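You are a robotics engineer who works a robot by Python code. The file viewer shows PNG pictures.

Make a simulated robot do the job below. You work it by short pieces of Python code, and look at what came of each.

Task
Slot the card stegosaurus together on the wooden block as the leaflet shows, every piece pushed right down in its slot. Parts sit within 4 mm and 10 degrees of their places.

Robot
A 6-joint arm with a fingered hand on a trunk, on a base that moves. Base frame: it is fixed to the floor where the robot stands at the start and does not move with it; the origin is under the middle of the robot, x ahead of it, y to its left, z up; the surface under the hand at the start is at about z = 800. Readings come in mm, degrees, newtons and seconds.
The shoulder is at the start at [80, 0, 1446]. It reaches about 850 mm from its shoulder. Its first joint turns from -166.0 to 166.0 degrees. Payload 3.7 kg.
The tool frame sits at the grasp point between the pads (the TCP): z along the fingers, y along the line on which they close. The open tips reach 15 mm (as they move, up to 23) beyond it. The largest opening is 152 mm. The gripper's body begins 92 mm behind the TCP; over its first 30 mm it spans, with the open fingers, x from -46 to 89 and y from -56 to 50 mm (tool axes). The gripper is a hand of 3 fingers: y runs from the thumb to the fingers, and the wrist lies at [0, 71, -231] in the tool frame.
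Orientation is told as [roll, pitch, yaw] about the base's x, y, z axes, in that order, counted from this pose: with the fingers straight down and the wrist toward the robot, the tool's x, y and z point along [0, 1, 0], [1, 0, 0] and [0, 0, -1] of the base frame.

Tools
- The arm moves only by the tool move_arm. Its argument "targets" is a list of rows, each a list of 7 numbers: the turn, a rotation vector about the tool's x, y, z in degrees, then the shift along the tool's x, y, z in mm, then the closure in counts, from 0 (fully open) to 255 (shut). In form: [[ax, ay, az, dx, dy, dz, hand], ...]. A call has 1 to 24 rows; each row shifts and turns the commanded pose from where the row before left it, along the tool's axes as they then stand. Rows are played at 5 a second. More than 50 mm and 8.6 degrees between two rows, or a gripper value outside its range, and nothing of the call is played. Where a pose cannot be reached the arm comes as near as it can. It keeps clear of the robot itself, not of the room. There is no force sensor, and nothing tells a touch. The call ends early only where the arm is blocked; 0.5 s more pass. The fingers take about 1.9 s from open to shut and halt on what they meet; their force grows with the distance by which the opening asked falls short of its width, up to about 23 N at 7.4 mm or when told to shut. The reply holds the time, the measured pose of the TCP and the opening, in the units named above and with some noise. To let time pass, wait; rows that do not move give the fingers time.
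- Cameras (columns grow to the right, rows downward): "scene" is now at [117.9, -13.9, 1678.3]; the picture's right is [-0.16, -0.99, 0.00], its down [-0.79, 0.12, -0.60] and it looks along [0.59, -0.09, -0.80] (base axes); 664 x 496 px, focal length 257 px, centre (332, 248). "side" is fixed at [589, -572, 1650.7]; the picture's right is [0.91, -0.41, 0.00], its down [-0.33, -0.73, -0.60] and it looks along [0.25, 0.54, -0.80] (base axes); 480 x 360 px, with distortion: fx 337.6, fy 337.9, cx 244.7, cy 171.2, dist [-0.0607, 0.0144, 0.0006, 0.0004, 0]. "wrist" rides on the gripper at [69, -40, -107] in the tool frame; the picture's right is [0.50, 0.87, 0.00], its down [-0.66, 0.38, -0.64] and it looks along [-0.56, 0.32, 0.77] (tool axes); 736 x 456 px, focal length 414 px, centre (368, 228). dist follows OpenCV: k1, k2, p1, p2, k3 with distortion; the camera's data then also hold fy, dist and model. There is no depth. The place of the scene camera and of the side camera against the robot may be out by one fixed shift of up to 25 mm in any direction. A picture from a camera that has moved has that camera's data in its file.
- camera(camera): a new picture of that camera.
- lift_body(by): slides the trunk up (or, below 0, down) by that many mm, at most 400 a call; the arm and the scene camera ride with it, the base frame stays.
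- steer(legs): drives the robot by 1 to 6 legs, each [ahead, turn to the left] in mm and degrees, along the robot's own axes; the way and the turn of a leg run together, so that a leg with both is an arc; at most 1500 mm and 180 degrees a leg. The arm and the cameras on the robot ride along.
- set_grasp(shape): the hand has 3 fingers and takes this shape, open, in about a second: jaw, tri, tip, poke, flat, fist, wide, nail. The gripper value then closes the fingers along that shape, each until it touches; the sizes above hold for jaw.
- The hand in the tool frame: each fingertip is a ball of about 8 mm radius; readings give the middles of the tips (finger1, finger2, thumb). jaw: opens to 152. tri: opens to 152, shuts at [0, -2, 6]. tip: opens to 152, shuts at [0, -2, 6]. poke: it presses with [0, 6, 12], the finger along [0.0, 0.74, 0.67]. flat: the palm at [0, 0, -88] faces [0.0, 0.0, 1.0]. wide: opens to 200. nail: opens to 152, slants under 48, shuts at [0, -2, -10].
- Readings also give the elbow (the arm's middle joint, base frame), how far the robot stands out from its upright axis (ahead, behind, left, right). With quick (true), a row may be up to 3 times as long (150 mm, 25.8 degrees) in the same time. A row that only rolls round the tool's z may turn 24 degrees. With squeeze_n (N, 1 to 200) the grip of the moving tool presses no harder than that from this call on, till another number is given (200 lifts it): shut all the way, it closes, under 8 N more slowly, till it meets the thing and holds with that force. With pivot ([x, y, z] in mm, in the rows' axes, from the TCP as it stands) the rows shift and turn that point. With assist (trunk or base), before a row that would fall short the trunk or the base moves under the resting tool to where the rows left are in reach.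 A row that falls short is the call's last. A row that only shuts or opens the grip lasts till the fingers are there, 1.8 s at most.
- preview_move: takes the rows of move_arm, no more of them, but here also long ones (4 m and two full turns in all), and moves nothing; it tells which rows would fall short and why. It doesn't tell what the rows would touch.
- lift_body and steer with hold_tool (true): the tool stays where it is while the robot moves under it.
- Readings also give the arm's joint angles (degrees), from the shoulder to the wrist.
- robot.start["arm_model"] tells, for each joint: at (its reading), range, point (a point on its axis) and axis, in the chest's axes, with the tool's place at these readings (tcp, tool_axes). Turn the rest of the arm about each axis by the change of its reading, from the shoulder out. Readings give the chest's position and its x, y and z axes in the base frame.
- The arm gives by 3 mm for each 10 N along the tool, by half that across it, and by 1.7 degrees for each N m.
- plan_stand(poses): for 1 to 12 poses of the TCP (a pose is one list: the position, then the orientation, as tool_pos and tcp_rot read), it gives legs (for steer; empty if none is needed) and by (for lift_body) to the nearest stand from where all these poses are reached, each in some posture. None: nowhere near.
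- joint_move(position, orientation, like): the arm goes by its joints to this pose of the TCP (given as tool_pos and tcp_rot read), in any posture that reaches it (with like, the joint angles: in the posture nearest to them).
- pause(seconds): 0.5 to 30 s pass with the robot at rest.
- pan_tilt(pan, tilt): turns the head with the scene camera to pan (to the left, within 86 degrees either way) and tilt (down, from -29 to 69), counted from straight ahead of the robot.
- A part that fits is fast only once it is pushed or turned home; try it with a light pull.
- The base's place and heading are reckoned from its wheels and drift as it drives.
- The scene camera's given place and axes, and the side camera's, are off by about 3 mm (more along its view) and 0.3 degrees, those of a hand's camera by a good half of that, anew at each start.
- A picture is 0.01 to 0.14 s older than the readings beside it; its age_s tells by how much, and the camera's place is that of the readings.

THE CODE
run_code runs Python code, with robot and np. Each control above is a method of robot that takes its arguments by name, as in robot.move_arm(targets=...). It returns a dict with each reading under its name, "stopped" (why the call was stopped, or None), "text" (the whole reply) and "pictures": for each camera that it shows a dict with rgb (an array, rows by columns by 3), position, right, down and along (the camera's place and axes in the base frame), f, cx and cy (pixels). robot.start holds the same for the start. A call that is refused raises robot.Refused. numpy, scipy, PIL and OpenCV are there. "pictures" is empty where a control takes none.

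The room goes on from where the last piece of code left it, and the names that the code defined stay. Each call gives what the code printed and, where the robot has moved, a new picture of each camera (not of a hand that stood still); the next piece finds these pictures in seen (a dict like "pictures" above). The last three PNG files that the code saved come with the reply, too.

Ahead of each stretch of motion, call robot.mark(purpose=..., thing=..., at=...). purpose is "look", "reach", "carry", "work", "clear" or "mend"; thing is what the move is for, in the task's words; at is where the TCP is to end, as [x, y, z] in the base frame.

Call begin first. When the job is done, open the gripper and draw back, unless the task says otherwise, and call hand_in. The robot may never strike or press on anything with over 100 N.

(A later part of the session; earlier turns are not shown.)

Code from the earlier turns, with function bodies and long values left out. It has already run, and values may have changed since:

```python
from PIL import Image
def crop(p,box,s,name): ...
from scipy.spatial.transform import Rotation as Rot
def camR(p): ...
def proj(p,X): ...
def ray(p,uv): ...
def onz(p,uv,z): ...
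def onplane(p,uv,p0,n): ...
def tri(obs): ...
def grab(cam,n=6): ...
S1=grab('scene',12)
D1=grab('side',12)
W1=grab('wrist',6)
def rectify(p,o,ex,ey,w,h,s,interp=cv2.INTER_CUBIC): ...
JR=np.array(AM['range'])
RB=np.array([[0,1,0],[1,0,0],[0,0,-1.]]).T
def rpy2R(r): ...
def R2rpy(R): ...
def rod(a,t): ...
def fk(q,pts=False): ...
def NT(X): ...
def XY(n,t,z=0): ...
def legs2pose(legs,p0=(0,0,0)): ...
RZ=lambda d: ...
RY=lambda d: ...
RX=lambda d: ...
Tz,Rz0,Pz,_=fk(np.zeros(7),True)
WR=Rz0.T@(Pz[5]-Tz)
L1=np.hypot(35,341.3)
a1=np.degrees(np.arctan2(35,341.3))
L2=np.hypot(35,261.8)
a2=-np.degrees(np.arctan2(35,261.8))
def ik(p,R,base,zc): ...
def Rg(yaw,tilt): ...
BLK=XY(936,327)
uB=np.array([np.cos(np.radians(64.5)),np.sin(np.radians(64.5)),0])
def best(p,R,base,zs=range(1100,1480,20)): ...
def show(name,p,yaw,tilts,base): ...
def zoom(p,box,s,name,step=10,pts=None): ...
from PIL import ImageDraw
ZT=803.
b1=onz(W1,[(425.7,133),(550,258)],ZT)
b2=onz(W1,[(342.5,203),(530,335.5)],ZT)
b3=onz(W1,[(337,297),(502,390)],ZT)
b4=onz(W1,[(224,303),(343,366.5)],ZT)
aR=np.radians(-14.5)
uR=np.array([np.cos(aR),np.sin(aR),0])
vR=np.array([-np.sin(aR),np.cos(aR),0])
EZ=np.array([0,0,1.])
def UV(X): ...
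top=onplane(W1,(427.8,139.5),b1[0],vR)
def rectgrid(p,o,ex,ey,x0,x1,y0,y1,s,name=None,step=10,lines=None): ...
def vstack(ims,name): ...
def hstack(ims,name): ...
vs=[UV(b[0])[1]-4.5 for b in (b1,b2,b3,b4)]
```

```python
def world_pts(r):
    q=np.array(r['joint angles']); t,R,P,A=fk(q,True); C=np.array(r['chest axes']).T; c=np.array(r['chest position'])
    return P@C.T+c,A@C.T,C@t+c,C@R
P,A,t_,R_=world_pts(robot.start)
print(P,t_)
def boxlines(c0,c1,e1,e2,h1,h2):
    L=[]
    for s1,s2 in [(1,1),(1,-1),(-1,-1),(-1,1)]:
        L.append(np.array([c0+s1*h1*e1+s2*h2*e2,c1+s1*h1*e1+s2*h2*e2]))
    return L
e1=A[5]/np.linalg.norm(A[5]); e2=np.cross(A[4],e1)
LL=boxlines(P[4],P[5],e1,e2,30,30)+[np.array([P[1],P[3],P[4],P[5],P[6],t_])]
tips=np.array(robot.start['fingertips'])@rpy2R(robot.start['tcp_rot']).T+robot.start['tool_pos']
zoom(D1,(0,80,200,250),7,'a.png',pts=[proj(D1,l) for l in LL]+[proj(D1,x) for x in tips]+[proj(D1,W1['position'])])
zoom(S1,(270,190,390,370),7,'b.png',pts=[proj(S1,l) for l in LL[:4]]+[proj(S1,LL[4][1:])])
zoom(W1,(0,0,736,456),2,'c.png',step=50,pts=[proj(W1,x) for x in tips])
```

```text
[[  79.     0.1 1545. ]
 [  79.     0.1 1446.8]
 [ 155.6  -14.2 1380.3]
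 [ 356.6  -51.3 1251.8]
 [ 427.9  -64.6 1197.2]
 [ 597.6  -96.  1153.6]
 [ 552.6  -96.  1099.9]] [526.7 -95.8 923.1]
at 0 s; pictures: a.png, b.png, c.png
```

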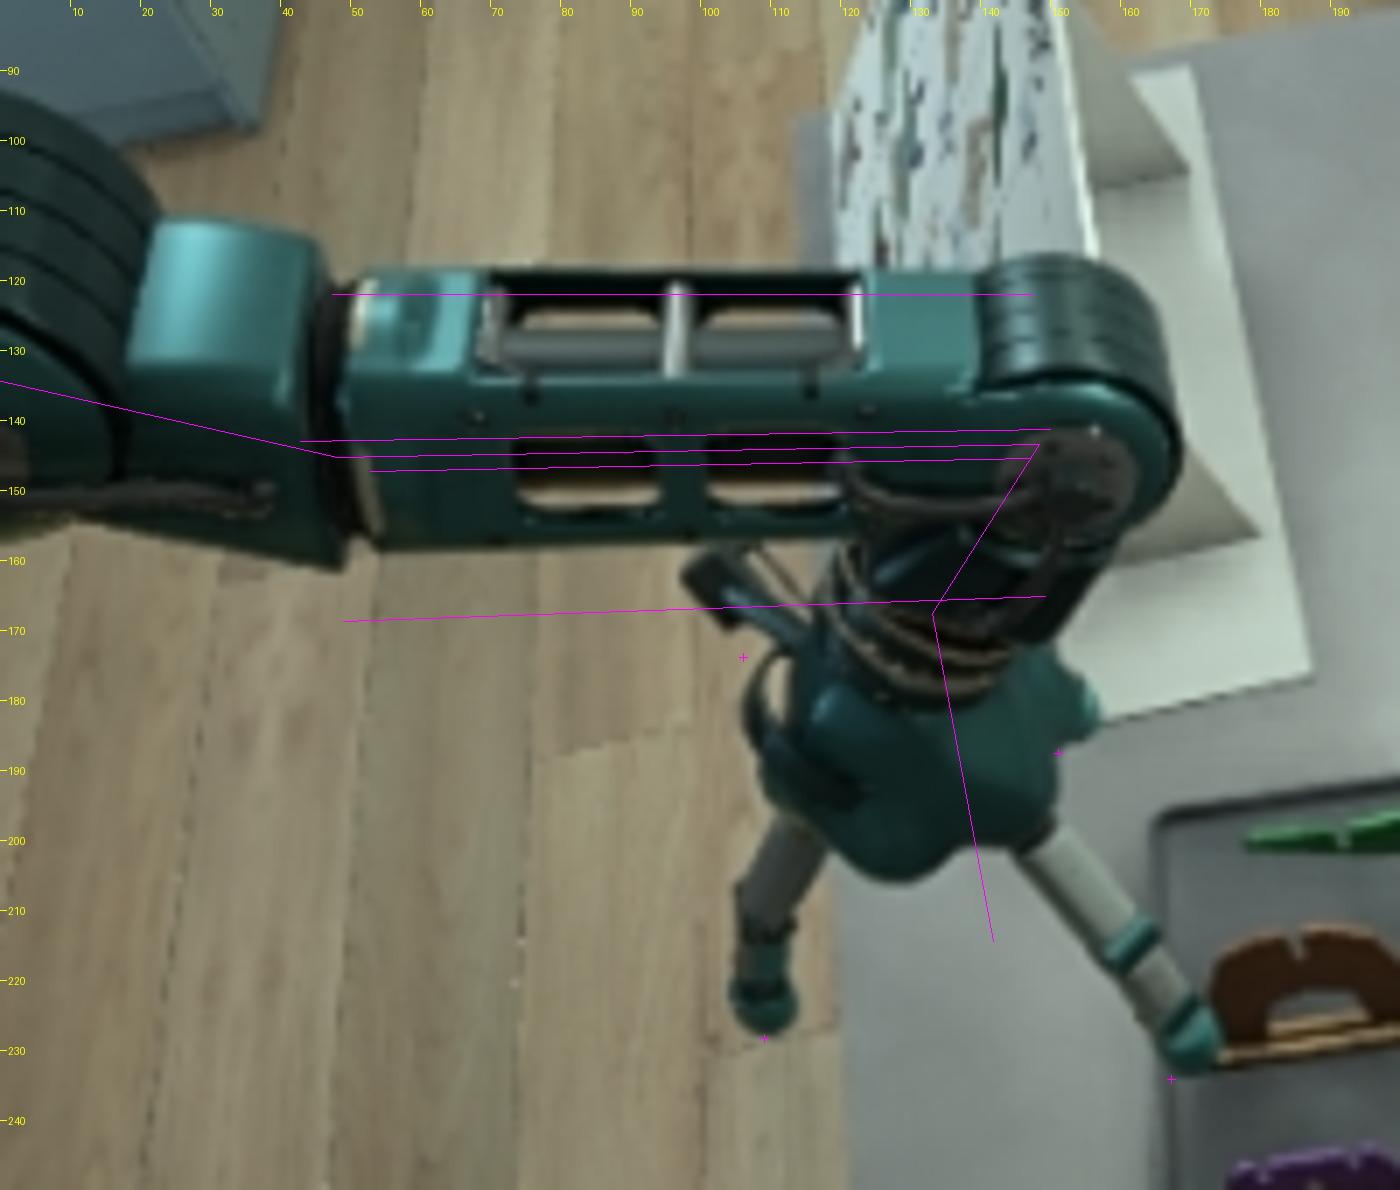

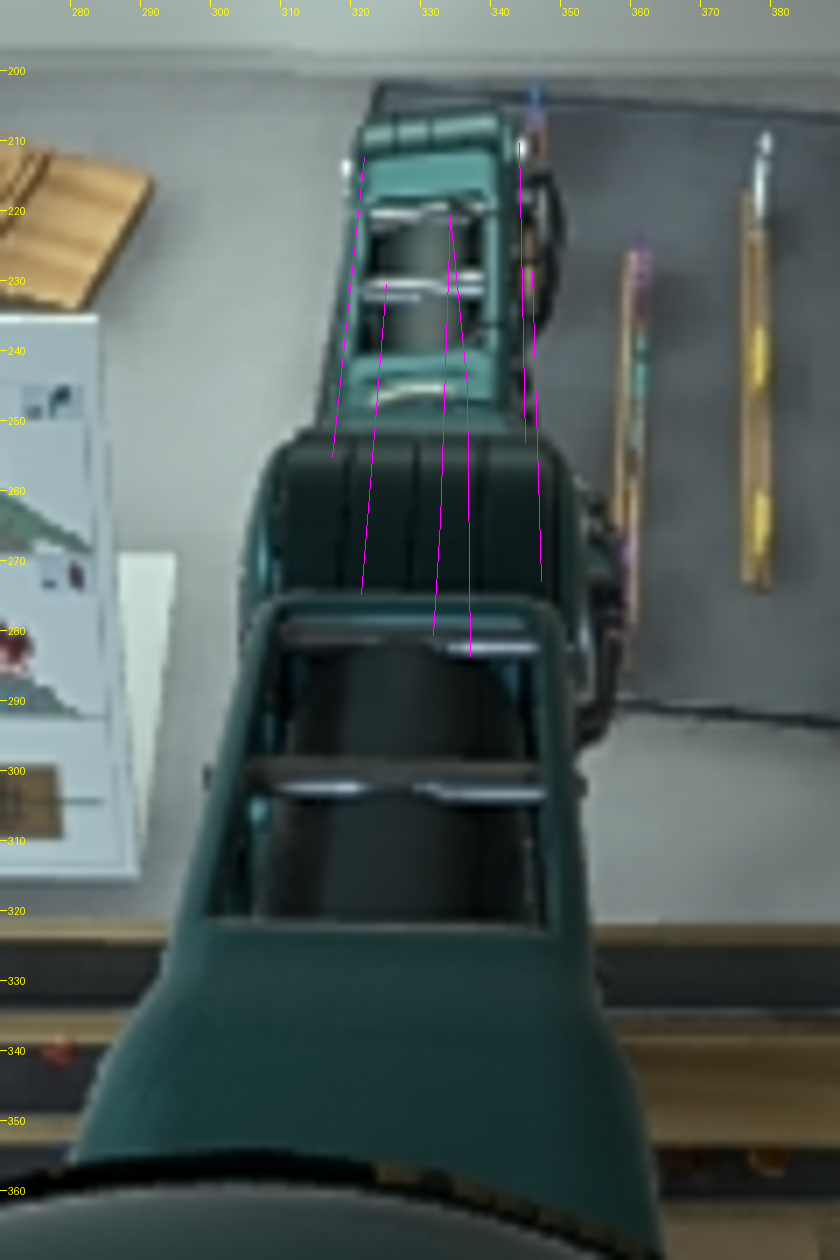

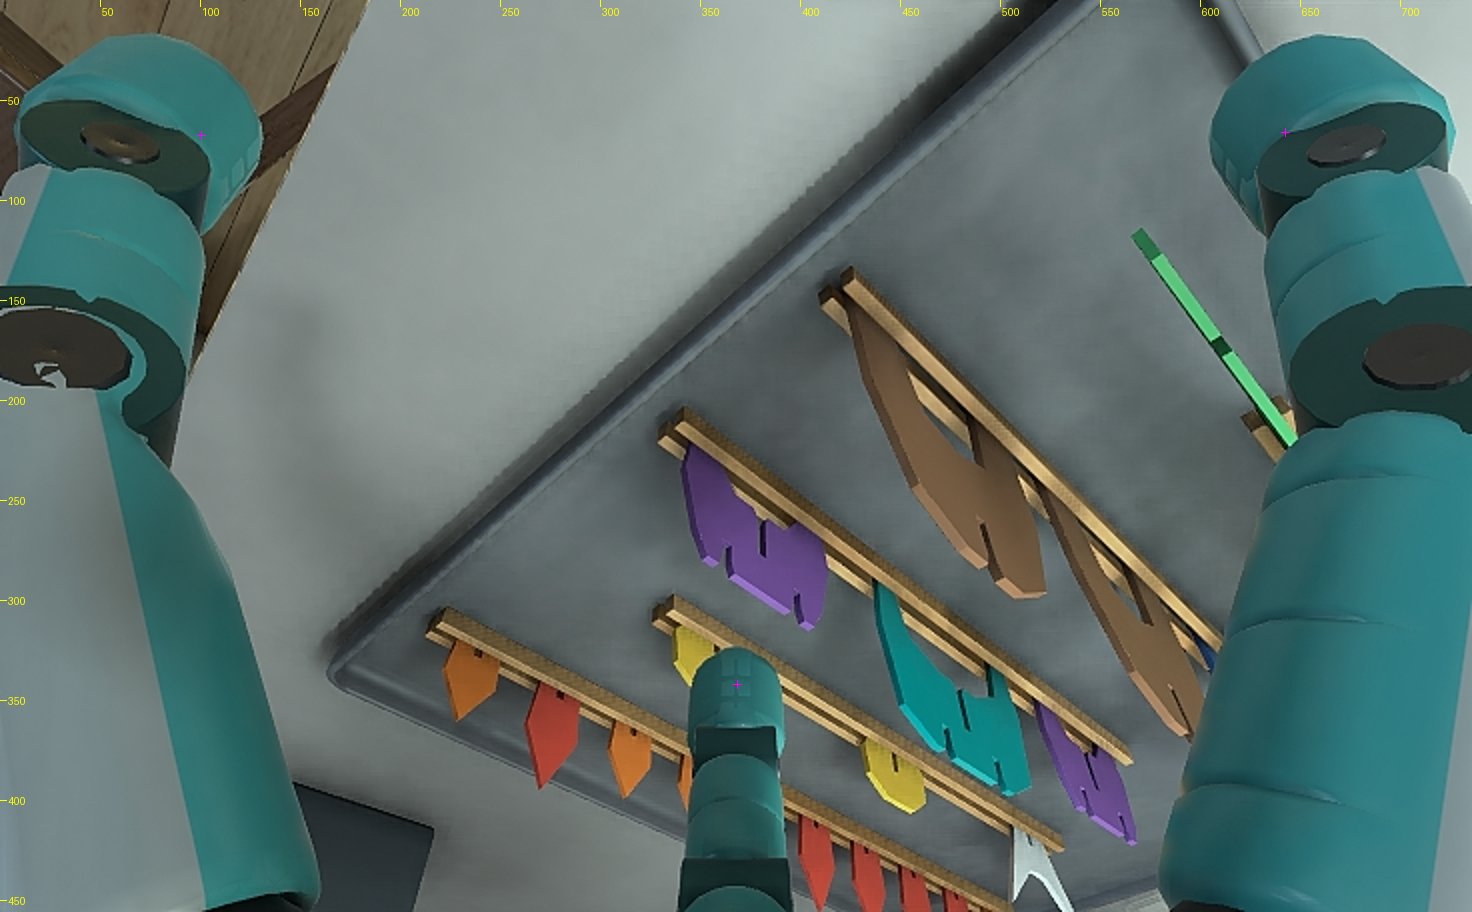

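```python
LF=dict(n1=620.,z1=1078.,n0=473.,z0=802.,t0=152.,t1=575.)
def dleaf(X):
    N=NT(X); e=np.array([LF['n1']-LF['n0'],LF['z1']-LF['z0']]); L=np.linalg.norm(e); e=e/L
    a=np.clip((N[...,0]-LF['n0'])*e[0]+(N[...,2]-LF['z0'])*e[1],0,L); t=np.clip(N[...,1],LF['t0'],LF['t1'])
    return np.sqrt((N[...,0]-LF['n0']-a*e[0])**2+(N[...,2]-LF['z0']-a*e[1])**2+(N[...,1]-t)**2)
def spheres(q,base,zc):
    t,R,P,A=fk(q,True); Rb=RZ(base[2]); o=np.array([base[0],base[1],zc]); P=P@Rb.T+o; t=Rb@t+o; R=Rb@R; A=A@Rb.T
    S=[]
    for f in np.linspace(0,1,8): S.append((P[2]+f*(P[4]-A[4]*80-P[2]),58))
    S.append((P[3],62))
    for f in np.linspace(0,1,3): S.append((P[4]-A[4]*(20+60*f),48))
    for f in np.linspace(0,1,12): S.append((P[4]+f*(P[5]-P[4]),36))
    for f in np.linspace(0,1,4): S.append((P[5]+f*(t+R@[0,0,-130]-P[5]),44))
    for x,r in [([0,0,-115],55),([72,-42,-112],25),([0,-50,-45],18),([45,26,-45],18),([-45,26,-45],18),([0,0,0],25)]: S.append((t+R@np.array(x,float),r))
    return np.array([s[0] for s in S]),np.array([s[1] for s in S])
def clear(q,base,zc):
    C,r=spheres(q,base,zc); return (dleaf(C)-r).min()
def bestz(p,R,base,dmax=600):
    out=[]
    for zc in range(1050,1480,10):
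        s,d=ik(p,R,base,zc)
        for q,m in s:
            if m>3 and d<dmax: out.append((clear(q,base,zc),zc,d,q))
    return out
def show(name,p,yaw,tilts,base):
    s=''
    for tl in tilts:
        r=bestz(p,Rg(yaw,tl),base)
        if r:
            b=max(r,key=lambda x:x[0]); ok=[x[1] for x in r if x[0]>12]
            s+=f' | {tl}: c{b[0]:.0f} '+(f'{ok[0]}-{ok[-1]}' if ok else 'x')
        else: s+=f' | {tl}: --'
    print(f'{name:9s}',yaw,s)
for tb in [0,50,100,150,200,250,330]:
    b=XY(195,tb); base=(b[0],b[1],-9.2); print('== t',tb)
    show('leg far',BLK+uB*44+[0,0,885],-115.5,[10,20,30,40,50],base)
    show('rib mid',BLK+[0,0,935],-115.5,[10,20,30,40,50],base)
    show('rib far',BLK+uB*56+[0,0,930],-115.5,[10,20,30,40,50],base)
    show('yel far',BLK+uB*95+[0,0,920],-115.5,[10,20,30,40,50],base)
    show('spk',BLK+uB*150+[0,0,910],-115.5,[10,20,30,40,50],base)
    show('body',BLK+[0,0,925],154.5,[0,-10],base)
    show('pl far',BLK+uB*56+XY(16,-4,945),154.5,[-20,-30,-40,-50,-60],base)
    show('pl near',BLK-uB*56+XY(-16,4,945),154.5,[-20,-30,-40,-50,-60],base)
```

```text
== t 0
leg far   -115.5  | 10: -- | 20: -- | 30: -- | 40: -- | 50: c-51 x
rib mid   -115.5  | 10: -- | 20: -- | 30: -- | 40: c-26 x | 50: c-29 x
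rib far   -115.5  | 10: -- | 20: -- | 30: -- | 40: -- | 50: --
yel far   -115.5  | 10: -- | 20: -- | 30: -- | 40: -- | 50: --
spk       -115.5  | 10: -- | 20: -- | 30: -- | 40: -- | 50: --
body      154.5  | 0: -- | -10: --
pl far    154.5  | -20: -- | -30: -- | -40: -- | -50: -- | -60: --
pl near   154.5  | -20: c20 1300-1300 | -30: c28 1340-1350 | -40: c34 1340-1370 | -50: c37 1050-1370 | -60: c43 1050-1360
== t 50
leg far   -115.5  | 10: -- | 20: -- | 30: -- | 40: c-44 x | 50: c-40 x
rib mid   -115.5  | 10: -- | 20: -- | 30: c-10 x | 40: c3 x | 50: c-17 x
rib far   -115.5  | 10: -- | 20: -- | 30: -- | 40: c-42 x | 50: c-35 x
yel far   -115.5  | 10: -- | 20: -- | 30: -- | 40: -- | 50: --
spk       -115.5  | 10: -- | 20: -- | 30: -- | 40: -- | 50: --
body      154.5  | 0: -- | -10: --
pl far    154.5  | -20: -- | -30: -- | -40: -- | -50: -- | -60: c-32 x
pl near   154.5  | -20: c41 1330-1360 | -30: c40 1370-1390 | -40: c37 1380-1400 | -50: c30 1350-1390 | -60: c29 1050-1370
== t 100
leg far   -115.5  | 10: -- | 20: -- | 30: c-43 x | 40: c-39 x | 50: c-33 x
rib mid   -115.5  | 10: -- | 20: c-25 x | 30: c7 x | 40: c13 1370-1370 | 50: c-8 x
rib far   -115.5  | 10: -- | 20: -- | 30: c-44 x | 40: c-22 x | 50: c-31 x
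yel far   -115.5  | 10: -- | 20: -- | 30: -- | 40: -- | 50: c-40 x
spk       -115.5  | 10: -- | 20: -- | 30: -- | 40: -- | 50: --
body      154.5  | 0: -- | -10: --
pl far    154.5  | -20: -- | -30: -- | -40: -- | -50: c-41 x | -60: c-40 x
pl near   154.5  | -20: c48 1360-1390 | -30: c45 1380-1410 | -40: c32 1390-1410 | -50: c22 1390-1400 | -60: c16 1370-1380
== t 150
leg far   -115.5  | 10: -- | 20: -- | 30: c-36 x | 40: c-34 x | 50: c-31 x
rib mid   -115.5  | 10: -- | 20: c6 x | 30: c22 1370-1370 | 40: c22 1390-1400 | 50: c-1 x
rib far   -115.5  | 10: -- | 20: -- | 30: c-9 x | 40: c-8 x | 50: c-14 x
yel far   -115.5  | 10: -- | 20: -- | 30: -- | 40: c-38 x | 50: c-30 x
spk       -115.5  | 10: -- | 20: -- | 30: -- | 40: -- | 50: c-47 x
body      154.5  | 0: -- | -10: --
pl far    154.5  | -20: -- | -30: -- | -40: c-47 x | -50: c-40 x | -60: c-41 x
pl near   154.5  | -20: c55 1370-1410 | -30: c48 1390-1420 | -40: c38 1400-1420 | -50: c15 1400-1400 | -60: c4 x
== t 200
leg far   -115.5  | 10: -- | 20: c-43 x | 30: c-30 x | 40: c-22 x | 50: c-29 x
rib mid   -115.5  | 10: -- | 20: c18 1330-1330 | 30: c27 1380-1390 | 40: c26 1410-1420 | 50: c3 x
rib far   -115.5  | 10: -- | 20: c-45 x | 30: c10 x | 40: c9 x | 50: c-9 x
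yel far   -115.5  | 10: -- | 20: -- | 30: c-34 x | 40: c-20 x | 50: c-26 x
spk       -115.5  | 10: -- | 20: -- | 30: -- | 40: c-43 x | 50: c-38 x
body      154.5  | 0: -- | -10: c-27 x
pl far    154.5  | -20: -- | -30: c-45 x | -40: c-32 x | -50: c-39 x | -60: c-40 x
pl near   154.5  | -20: c59 1370-1420 | -30: c46 1390-1420 | -40: c29 1400-1410 | -50: c7 x | -60: c-16 x
== t 250
leg far   -115.5  | 10: -- | 20: c-40 x | 30: c-27 x | 40: c-17 x | 50: c-29 x
rib mid   -115.5  | 10: -- | 20: c19 1340-1340 | 30: c41 1390-1410 | 40: c37 1420-1440 | 50: c5 x
rib far   -115.5  | 10: -- | 20: c-21 x | 30: c11 x | 40: c14 1390-1390 | 50: c-6 x
yel far   -115.5  | 10: -- | 20: -- | 30: c-16 x | 40: c-14 x | 50: c-19 x
spk       -115.5  | 10: -- | 20: -- | 30: -- | 40: c-38 x | 50: c-37 x
body      154.5  | 0: -- | -10: c-8 x
pl far    154.5  | -20: -- | -30: c-34 x | -40: c-29 x | -50: c-39 x | -60: c-40 x
pl near   154.5  | -20: c60 1370-1420 | -30: c52 1390-1420 | -40: c27 1390-1400 | -50: c8 x | -60: c-29 x
== t 330
leg far   -115.5  | 10: -- | 20: c-35 x | 30: c-27 x | 40: c-18 x | 50: c-29 x
rib mid   -115.5  | 10: -- | 20: c22 1340-1340 | 30: c40 1390-1410 | 40: c35 1420-1440 | 50: c10 x
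rib far   -115.5  | 10: -- | 20: c-6 x | 30: c18 1370-1370 | 40: c24 1400-1410 | 50: c2 x
yel far   -115.5  | 10: -- | 20: c-43 x | 30: c2 x | 40: c-3 x | 50: c-9 x
spk       -115.5  | 10: -- | 20: -- | 30: c-35 x | 40: c-32 x | 50: c-26 x
body      154.5  | 0: c-25 x | -10: c-4 x
pl far    154.5  | -20: -- | -30: c-41 x | -40: c-42 x | -50: c-41 x | -60: c-41 x
pl near   154.5  | -20: c-24 x | -30: c31 1370-1380 | -40: c13 1360-1360 | -50: c-11 x | -60: c-41 x
at 0 s; pictures: none, as the robot has not moved
```

```python
from scipy.spatial.transform import Slerp
from scipy.interpolate import PchipInterpolator
import pickle
LAST={'r':robot.start}; LOG=[]; HAND={'c':0}
def upd(r):
    if 'tool_pos' in r: LAST['r']=r; LOG.append({k:v for k,v in r.items() if k not in('pictures','text')})
    if r.get('stopped'): print('STOPPED:',r['stopped'])
    return r
def cur():
    r=LAST['r']; return np.array(r['tool_pos'],float),rpy2R(r['tcp_rot'])
def curbase():
    r=LAST['r']; c=r['chest position']; a=r['chest axes'][0]; return (c[0],c[1],r['robot x, y, heading'][2]),c[2]
def st():
    r=LAST['r']; print({k:r[k] for k in ['t','tool_pos','tcp_rot','width','fingertips','joint angles','robot x, y, heading','chest position']})
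def path(wps,p0=None,R0=None,c0=None,vmax=36,wmax=7.5,ease=True,minrows=1):
    """wps: list of (p,R,c). smooth path through them -> list of poses"""
    if p0 is None: p0,R0=cur()
    if c0 is None: c0=HAND['c']
    Ps=np.array([p0]+[w[0] for w in wps],float); Rs=Rot.from_matrix(np.array([R0]+[w[1] for w in wps])); Cs=np.array([c0]+[w[2] for w in wps],float)
    seg=[max(np.linalg.norm(Ps[i+1]-Ps[i])/vmax,np.degrees((Rs[i].inv()*Rs[i+1]).magnitude())/wmax,1e-3) for i in range(len(wps))]
    s=np.r_[0,np.cumsum(seg)]; fp=PchipInterpolator(s,Ps); fr=Slerp(s,Rs)
    n=max(int(np.ceil(s[-1]-1e-6))+(1 if ease and s[-1]>2 else 0),minrows)
    while True:
        w=np.ones(n)
        if ease and n>3: w[0]=w[-1]=0.5
        ss=np.clip(np.cumsum(w)/w.sum()*s[-1],0,s[-1])
        out=[(fp(x),fr(x).as_matrix(),float(np.interp(x,s,Cs))) for x in ss]
        rows=torows(out,p0,R0); a=np.array(rows)
        if np.linalg.norm(a[:,:3],axis=1).max()<8.5 and np.linalg.norm(a[:,3:6],axis=1).max()<49: return out,rows
        n+=1
def torows(poses,p,R):
    rows=[]
    for q,Q,c in poses:
        rows.append([float(x) for x in np.r_[Rot.from_matrix(R.T@Q).as_rotvec(degrees=True),R.T@(q-p)]]+[int(round(c))]); p,R=q,Q
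    return rows
W2O={'a':0.,'t':np.zeros(3)}   # world (start frame) -> odometry frame
def w2o(p): return np.asarray(p,float)@RZ(W2O['a']).T+W2O['t']
def o2w(p): return (np.asarray(p,float)-W2O['t'])@RZ(W2O['a'])
def check(poses,base=None,zc=None,q0=None,verbose=True):
    if base is None: base,z_=curbase(); zc=z_ if zc is None else zc
    q0=np.array(LAST['r']['joint angles']) if q0 is None else q0; ok=True; info=[]
    for p,R,c in poses:
        s,d=ik(p,R,base,zc)
        if not s: ok=False; info.append((round(d),None)); continue
        q,m=min(s,key=lambda x:np.abs(x[0]-q0).sum()); C,r=spheres(q,base,zc); cl=(dleaf(o2w(C))-r).min()
        info.append((round(d),round(m),round(cl),round(np.abs(q-q0).max()))); q0=q
        if cl<8: ok=False
    if verbose: print('ok' if ok else 'NOT OK','(reach,margin,clear,dq):',info,q0)
    return ok
def play(rows,**kw):
    for i in range(0,len(rows),24):
        r=upd(robot.move_arm(targets=rows[i:i+24],**kw)); HAND['c']=rows[i:i+24][-1][6]
        if r.get('stopped'): break
    return r
def go(wps,force=False,verbose=False,mk={},**kw):
    poses,rows=path(wps,**kw)
    if not check(poses,verbose=verbose) and not force:
        if not verbose: check(poses)
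        raise Exception('path check failed')
    return play(rows,**mk)
G1=uR*627.5+vR*31+EZ*866; RL=Rg(-104.5,25)
p0,R0=cur()
mid=(p0+np.array([-10,10,50]),Rg(-45,12),110)
hov=(G1+np.array([0,0,75])-uR*20,RL,205)
poses,rows=path([mid,hov]); check(poses); print(len(rows))
print(robot.preview_move(targets=rows)['text'])
check([(G1,RL,0)])
```

```text
NOT OK (reach,margin,clear,dq): [(599, None), (589, None), (579, None), (570, None), (561, None), (553, None), (546, None), (534, None), (526, None), (519, None), (515, 1, 97, 69), (513, 7, 95, 6), (514, 14, 96, 7), (518, 21, 100, 7), (525, 29, 106, 8), (529, 33, 110, 4)] [ 22.5  24.6   0.   72.9  43.5 -81.9  72.7]
16
would fall short: row 1, 2, 3, 4, 5, 6, 8 (row 1: joint 5 at its end (1 is at the shoulder); short by 6.0 mm and 3.0 degrees; another posture of the arm reaches the last pose; with assist the robot looks for a place from which the rows are in reach)
fingertips at the last pose, as now bent (base frame): [[652.0, -181.0, 968.0], [524.0, -147.0, 906.0], [620.0, -42.0, 936.0]]
ok (reach,margin,clear,dq): [(590, 39, 120, 67)] [ 22.2  32.9   0.   41.4  48.3 -65.5  55.7]
at 0 s; pictures: scene, wrist, side
```

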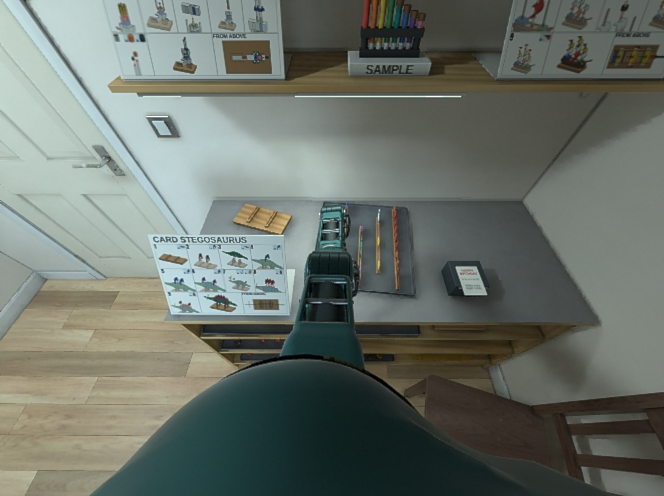

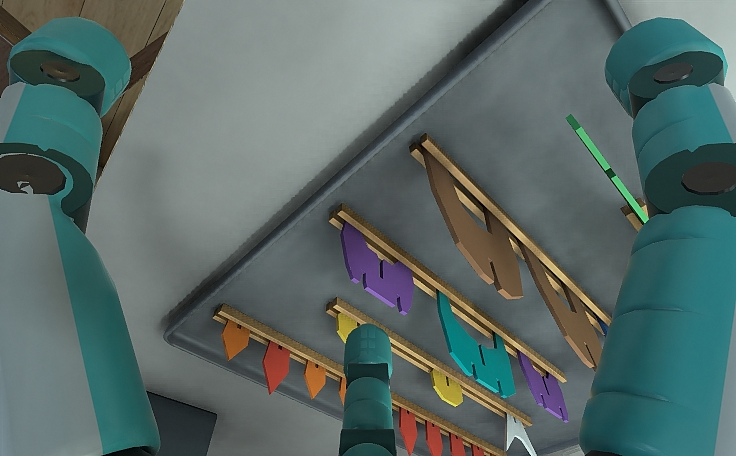

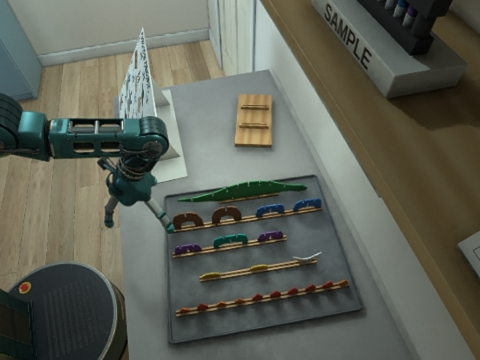

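```python
def fkw(q,base,zc):
    t,R=fk(q); Rb=RZ(base[2]); return Rb@t+np.array([base[0],base[1],zc]),Rb@R
def ikn(p,R,base,zc,q0):
    s,d=ik(p,R,base,zc)
    if not s: raise Exception(f'no ik d={d:.0f}')
    return min(s,key=lambda x:np.abs(x[0]-q0).sum())[0]
def jwps(p1,R1,c1,n=10,base=None,zc=None,start=None,q0=None,lift=0):
    if base is None: base,z_=curbase(); zc=z_ if zc is None else zc
    if start is None: start=cur()+(HAND['c'],)
    if q0 is None: q0=np.array(LAST['r']['joint angles'])
    q1=ikn(p1,R1,base,zc,q0); pa,Ra=fkw(q0,base,zc); pb,Rb=fkw(q1,base,zc); out=[]
    for f in np.linspace(0,1,n+1)[1:]:
        p,R=fkw(q0+f*(q1-q0),base,zc); p=p+(1-f)*(start[0]-pa)+f*(p1-pb)+EZ*lift*np.sin(np.pi*f)
        out.append((p,R,start[2]+f*(c1-start[2])))
    out[-1]=(p1,R1,c1); return out
hov=(G1+np.array([0,0,75])-uR*15,RL,205)
wp=jwps(*hov)
for p,R,c in wp:
    f=1-c/255; tp=np.array([[7+66*f,4+38*f,8],[-7-66*f,4+38*f,8],[0,-8-76*f,8]])@R.T+p
    print(UV(p),R2rpy(R),round(c),UV(tp).round().tolist())
poses,rows=path(wp); check(poses); print(len(rows)); print(robot.preview_move(targets=rows)['text'])
```

```text
[553.3  38.8 913.2] [-0.6 -6.  -8.5] 20 [[586.0, 110.0, 909.0], [600.0, -24.0, 910.0], [477.0, 31.0, 897.0]]
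[570.   37.2 907.9] [  0.2 -11.4 -18. ] 41 [[610.0, 97.0, 907.0], [603.0, -27.0, 907.0], [501.0, 41.0, 886.0]]
[584.4  34.9 905.5] [  2.3 -15.8 -28.3] 62 [[630.0, 83.0, 909.0], [604.0, -28.0, 905.0], [525.0, 50.0, 880.0]]
[596.1  32.1 905.5] [  5.8 -18.9 -39.4] 82 [[644.0, 67.0, 913.0], [604.0, -28.0, 903.0], [548.0, 55.0, 879.0]]
[604.9  29.3 907.4] [ 10.1 -20.2 -51.2] 102 [[653.0, 52.0, 917.0], [603.0, -25.0, 902.0], [568.0, 59.0, 882.0]]
[611.   26.9 911.1] [ 14.7 -19.6 -63.1] 123 [[657.0, 39.0, 922.0], [601.0, -19.0, 902.0], [585.0, 60.0, 888.0]]
[614.5  25.5 916.2] [ 19.  -17.  -74.7] 144 [[655.0, 28.0, 926.0], [600.0, -12.0, 904.0], [598.0, 59.0, 897.0]]
[615.7  25.5 922.7] [ 22.3 -12.7 -85.5] 164 [[651.0, 20.0, 931.0], [599.0, -3.0, 908.0], [608.0, 57.0, 908.0]]
[614.9  27.3 930.9] [ 24.4  -6.9 -95.4] 184 [[643.0, 18.0, 936.0], [598.0, 8.0, 915.0], [614.0, 55.0, 920.0]]
[612.5  31.  941. ] [  25.     0.  -104.5] 205 [[634.0, 20.0, 942.0], [598.0, 20.0, 925.0], [616.0, 54.0, 934.0]]
ok (reach,margin,clear,dq): [(604, 3, 97, 3), (601, 4, 95, 6), (599, 6, 83, 6), (596, 9, 73, 6), (592, 11, 66, 6), (588, 13, 62, 6), (584, 15, 60, 6), (579, 17, 61, 6), (574, 19, 65, 6), (569, 22, 70, 5), (563, 24, 76, 6), (557, 26, 83, 5), (551, 28, 91, 5), (544, 30, 100, 6), (537, 32, 109, 5), (533, 34, 111, 3)] [ 22.5  25.5   0.   71.3  43.5 -81.4  72.3]
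16
every row is in reach
fingertips at the last pose, as now bent (base frame): [[657.0, -182.0, 968.0], [529.0, -149.0, 906.0], [625.0, -43.0, 937.0]]
at 0 s; pictures: scene, wrist, side
```

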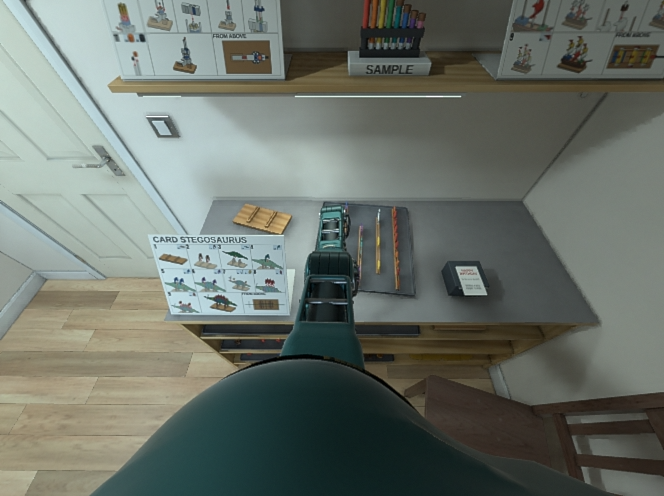

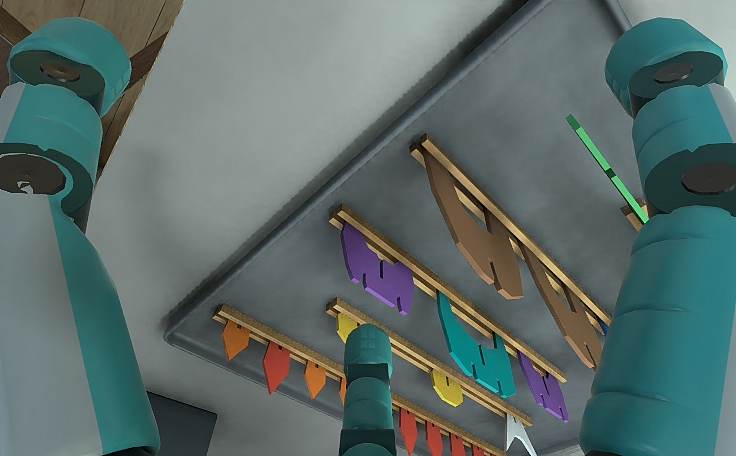

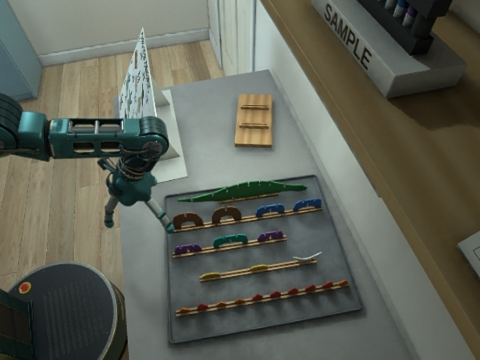

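```python
q0=np.array(LAST['r']['joint angles']); base,zc=curbase()
wp=jwps(*hov)
pm,Rm,cm=wp[3]; pm=pm+EZ*42; Rm=RY(-8)@Rm
wa=jwps(pm,Rm,120,n=4); qm=ikn(pm,Rm,base,zc,q0)
wb=jwps(hov[0],hov[1],205,n=5,start=(pm,Rm,120),q0=qm)
for p,R,c in wa+wb:
    f=1-c/255; tp=np.array([[7+66*f,4+38*f,8],[-7-66*f,4+38*f,8],[0,-8-76*f,8]])@R.T+p
    print(UV(p),R2rpy(R),round(c),UV(tp).round().tolist())
poses,rows=path(wa+wb); ok=check(poses)
PICS={}
def snap(name,cam='wrist',n=3):
    p=grab(cam,n); p['state']=dict(LOG[-1]) if LOG else {k:v for k,v in robot.start.items() if k!='pictures'}; p['w2o']=(W2O['a'],W2O['t'].copy()); p.pop('read'); p.pop('rgbf'); PICS[name]=p; return p
PICS['w0']=W1; PICS['s0']=S1; PICS['d0']=D1
lowest=min((np.array([[7+66*(1-c/255),4+38*(1-c/255),8],[-7-66*(1-c/255),4+38*(1-c/255),8],[0,-8-76*(1-c/255),8]])@R.T+p)[:2,2].min() for p,R,c in poses)
print(lowest)
if ok and lowest>910:
    robot.mark(purpose='reach',thing='first brown leg piece',at=[float(x) for x in G1])
    upd(robot.set_grasp(shape='tip')); st()
    go(wa); st(); snap('w1')
    go(jwps(*hov,n=5)); st(); snap('w2'); snap('d2','side')
    print(hov[0],R2rpy(hov[1]))
    Image.fromarray(PICS['w1']['rgb']).resize((1472,912),Image.BICUBIC).save('a.png')
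    Image.fromarray(PICS['w2']['rgb']).resize((1472,912),Image.BICUBIC).save('b.png')
```

```text
[558.6  39.1 918.7] [-0.2 -8.  -9.2] 30 [[591.0, 108.0, 916.0], [603.0, -22.0, 916.0], [486.0, 32.0, 900.0]]
[577.3  37.3 922.4] [  1.6 -15.1 -19.2] 60 [[615.0, 92.0, 925.0], [607.0, -23.0, 922.0], [516.0, 43.0, 897.0]]
[589.9  34.7 932.3] [  5.5 -21.  -29.9] 90 [[630.0, 76.0, 940.0], [607.0, -21.0, 931.0], [541.0, 49.0, 904.0]]
[596.1  32.1 947.5] [ 11.4 -25.  -41.5] 120 [[635.0, 60.0, 958.0], [604.0, -16.0, 943.0], [561.0, 52.0, 920.0]]
[604.2  29.4 945. ] [ 16.6 -24.2 -55. ] 137 [[643.0, 47.0, 957.0], [603.0, -14.0, 937.0], [578.0, 55.0, 920.0]]
[609.4  27.5 943.1] [ 21.3 -20.9 -68.5] 154 [[646.0, 34.0, 954.0], [601.0, -9.0, 932.0], [592.0, 56.0, 923.0]]
[612.1  26.8 941.6] [ 24.6 -15.5 -81.2] 171 [[645.0, 25.0, 950.0], [599.0, -2.0, 927.0], [603.0, 56.0, 926.0]]
[612.9  27.8 940.7] [ 25.9  -8.3 -93.2] 188 [[640.0, 20.0, 946.0], [598.0, 8.0, 925.0], [611.0, 55.0, 930.0]]
[612.5  31.  941. ] [  25.     0.  -104.5] 205 [[634.0, 20.0, 942.0], [598.0, 20.0, 925.0], [616.0, 54.0, 934.0]]
ok (reach,margin,clear,dq): [(603, 1, 97, 2), (597, 2, 98, 7), (590, 2, 89, 6), (581, 3, 82, 7), (571, 4, 77, 6), (558, 4, 74, 7), (542, 5, 74, 7), (540, 8, 70, 6), (539, 11, 68, 6), (539, 15, 68, 5), (537, 18, 71, 5), (537, 21, 76, 5), (536, 24, 82, 5), (535, 26, 90, 5), (534, 29, 99, 5), (534, 32, 108, 5), (533, 34, 111, 3)] [ 22.5  25.5   0.   71.3  43.5 -81.4  72.3]
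913.6758585051493
{'t': 0.9, 'tool_pos': [527.4, -95.7, 921.9], 'tcp_rot': [0.1, 0.1, 0.1], 'width': 151.6, 'fingertips': [[72.9, 41.2, 5.6], [-73.4, 41.0, 5.9], [-0.1, -84.5, 6.1]], 'joint angles': [10.5, 49.5, 0.0, 26.3, -7.4, -115.2, -11.3], 'robot x, y, heading': [2.4, -2.5, 0.2], 'chest position': [-0.9, 0.0, 1446.7]}
{'t': 3.0, 'tool_pos': [585.1, -119.2, 948.9], 'tcp_rot': [11.7, -25.1, -41.9], 'width': 79.1, 'fingertips': [[37.7, 22.0, 5.4], [-38.8, 23.0, 7.0], [0.3, -50.7, 6.5]], 'joint angles': [16.3, 30.9, 0.0, 69.1, 15.6, -109.4, 23.2], 'robot x, y, heading': [2.4, -2.5, 0.2], 'chest position': [-1.1, 0.0, 1446.7]}
{'t': 5.5, 'tool_pos': [600.3, -124.0, 939.6], 'tcp_rot': [24.8, -0.3, -104.4], 'width': 28.1, 'fingertips': [[12.9, 7.3, 3.7], [-13.9, 8.4, 4.2], [0.7, -21.1, 5.2]], 'joint angles': [22.1, 25.5, 0.0, 71.4, 43.2, -81.6, 72.5], 'robot x, y, heading': [2.4, -2.5, 0.2], 'chest position': [-1.0, 0.0, 1446.7]}
[ 600.8 -123.3  941. ] [  25.     0.  -104.5]
at 5 s; pictures: scene, wrist, side, a.png, b.png
```

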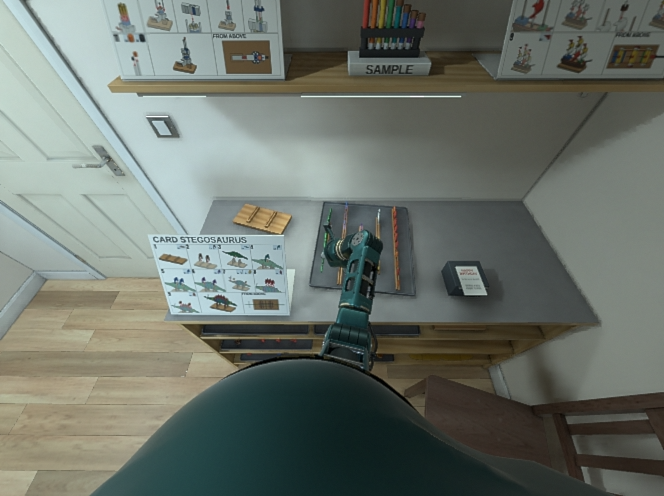

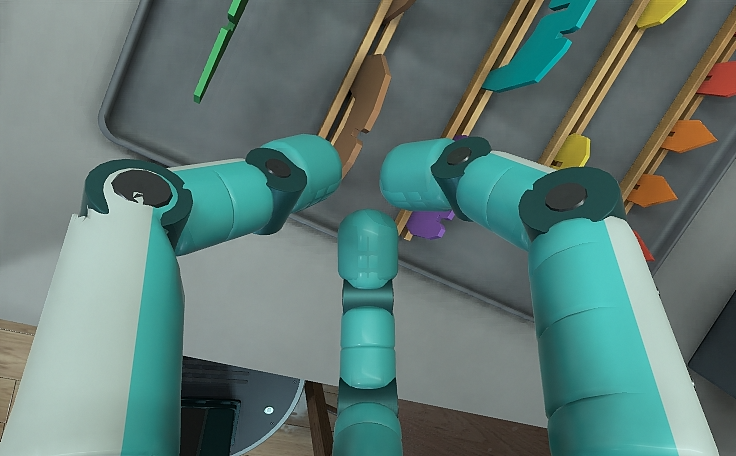

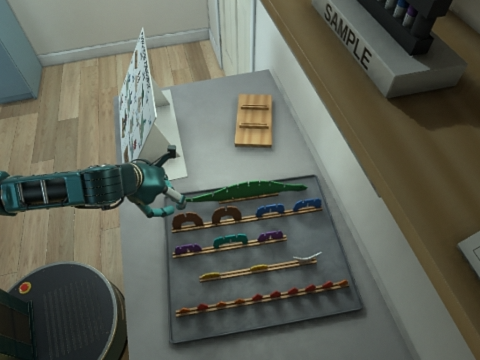

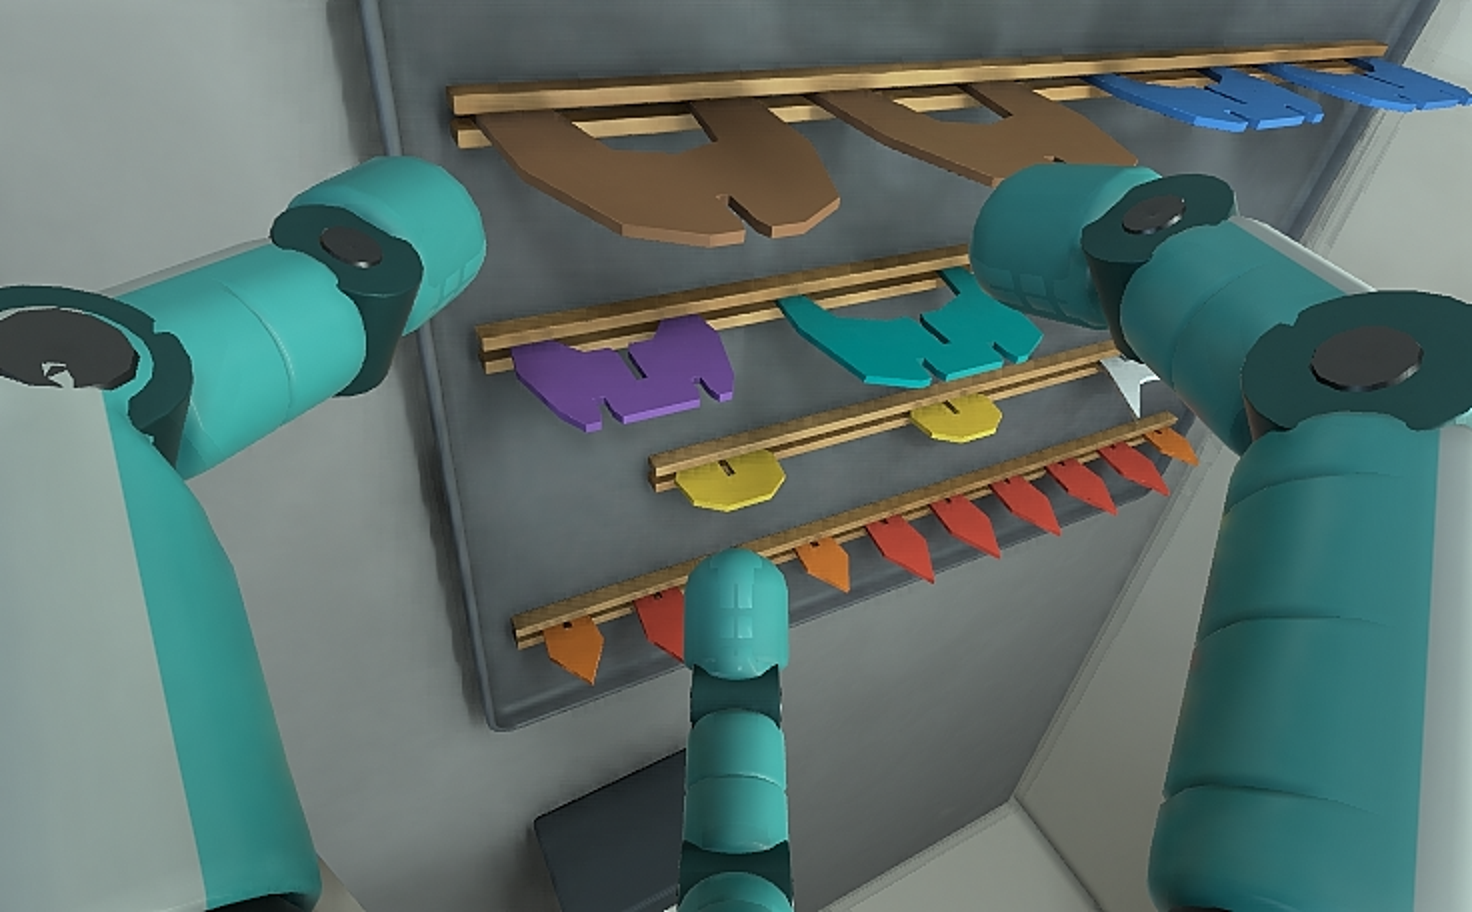

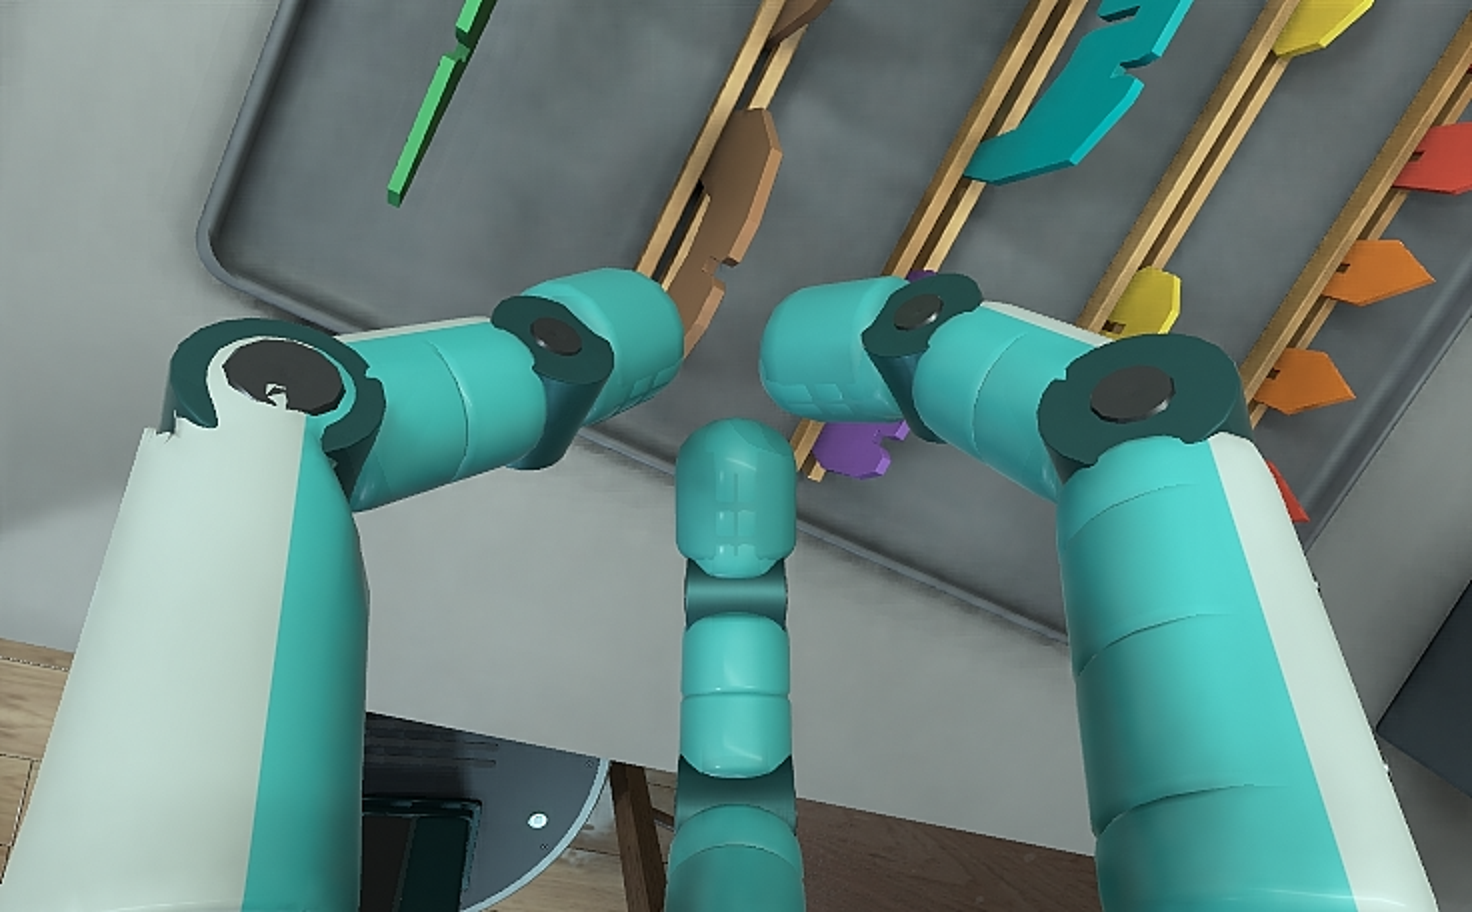

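```python
CAMP=np.array([69.3,-40,-107.]); 
def toolcam(p):
    s=p['state']; R=rpy2R(s['tcp_rot']); t=np.array(s['tool_pos'])
    return R.T@(p['position']-t), camR(p)@R
W1['state']={k:v for k,v in robot.start.items() if k!='pictures'}; W1['w2o']=(0.,np.zeros(3))
for k in ['w0','w1','w2']:
    a,b=toolcam(PICS[k]); print(np.round(a,2).tolist(),np.round(b,4).tolist())
cr=np.array([0.5,np.sqrt(3)/2,0]); e=np.radians(40); ca=np.array([-np.sqrt(3)/2*np.sin(e),0.5*np.sin(e),np.cos(e)]); cd=np.cross(ca,cr)
TC=dict(position=CAMP,right=cr,down=cd,along=ca,f=413.5,cx=368.,cy=228.); print(np.round(camR(TC),4).tolist())
for nm,th,f1 in [('w0',[(60,71),(18,173)],[(673,72),(712,178)]),('w1',[(175.5,123),(31,174)],[(577,107),(683.5,178.5)]),('w2',[(278,167.5),(141.5,188)],[(459,155.5),(565.5,196)])]:
    for off in [8,10]:
        a=onplane(TC,th,[off,0,0],np.array([1.,0,0])); n=np.array([0.5,-np.sqrt(3)/2,0]); b=onplane(TC,f1,n*off,n)
        print(nm,off,'thumb r,z',np.c_[-a[:,1],a[:,2]].round(1).tolist(),'f1',np.c_[b@np.array([np.sqrt(3)/2,.5,0]),b[:,2]].round(1).tolist())
zoom(PICS['w1'],(215,30,435,135),6.5,'a.png')
zoom(PICS['w1'],(530,10,736,80),7,'b.png')
zoom(PICS['w2'],(300,0,430,190),6,'c.png')
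```

```text
[69.56, -41.57, -106.71] [[0.4984, 0.867, -0.0], [-0.6617, 0.3804, -0.6461], [-0.5601, 0.3221, 0.7633]]
[69.19, -41.85, -106.62] [[0.5003, 0.8658, 0.0004], [-0.6617, 0.3826, -0.6449], [-0.5585, 0.3225, 0.7643]]
[68.98, -39.52, -106.94] [[0.4996, 0.8663, 0.001], [-0.6619, 0.3825, -0.6446], [-0.5588, 0.3213, 0.7645]]
[[0.5, 0.866, 0.0], [-0.6634, 0.383, -0.6428], [-0.5567, 0.3214, 0.766]]
w0 8 thumb r,z [[82.5, -15.6], [71.8, -48.5]] f1 [[81.9, -15.4], [70.6, -49.0]]
w0 10 thumb r,z [[81.1, -18.6], [70.8, -50.4]] f1 [[80.6, -18.4], [69.6, -50.9]]
w1 8 thumb r,z [[57.7, -15.3], [70.3, -47.6]] f1 [[62.8, -12.0], [67.5, -46.8]]
w1 10 thumb r,z [[57.1, -18.3], [69.4, -49.6]] f1 [[62.0, -15.1], [66.6, -48.8]]
w2 8 thumb r,z [[31.7, -14.2], [55.2, -40.8]] f1 [[32.9, -9.1], [50.1, -39.8]]
w2 10 thumb r,z [[32.0, -17.3], [54.7, -42.9]] f1 [[33.2, -12.3], [49.7, -42.0]]
at 5 s; pictures: a.png, b.png, c.png
```

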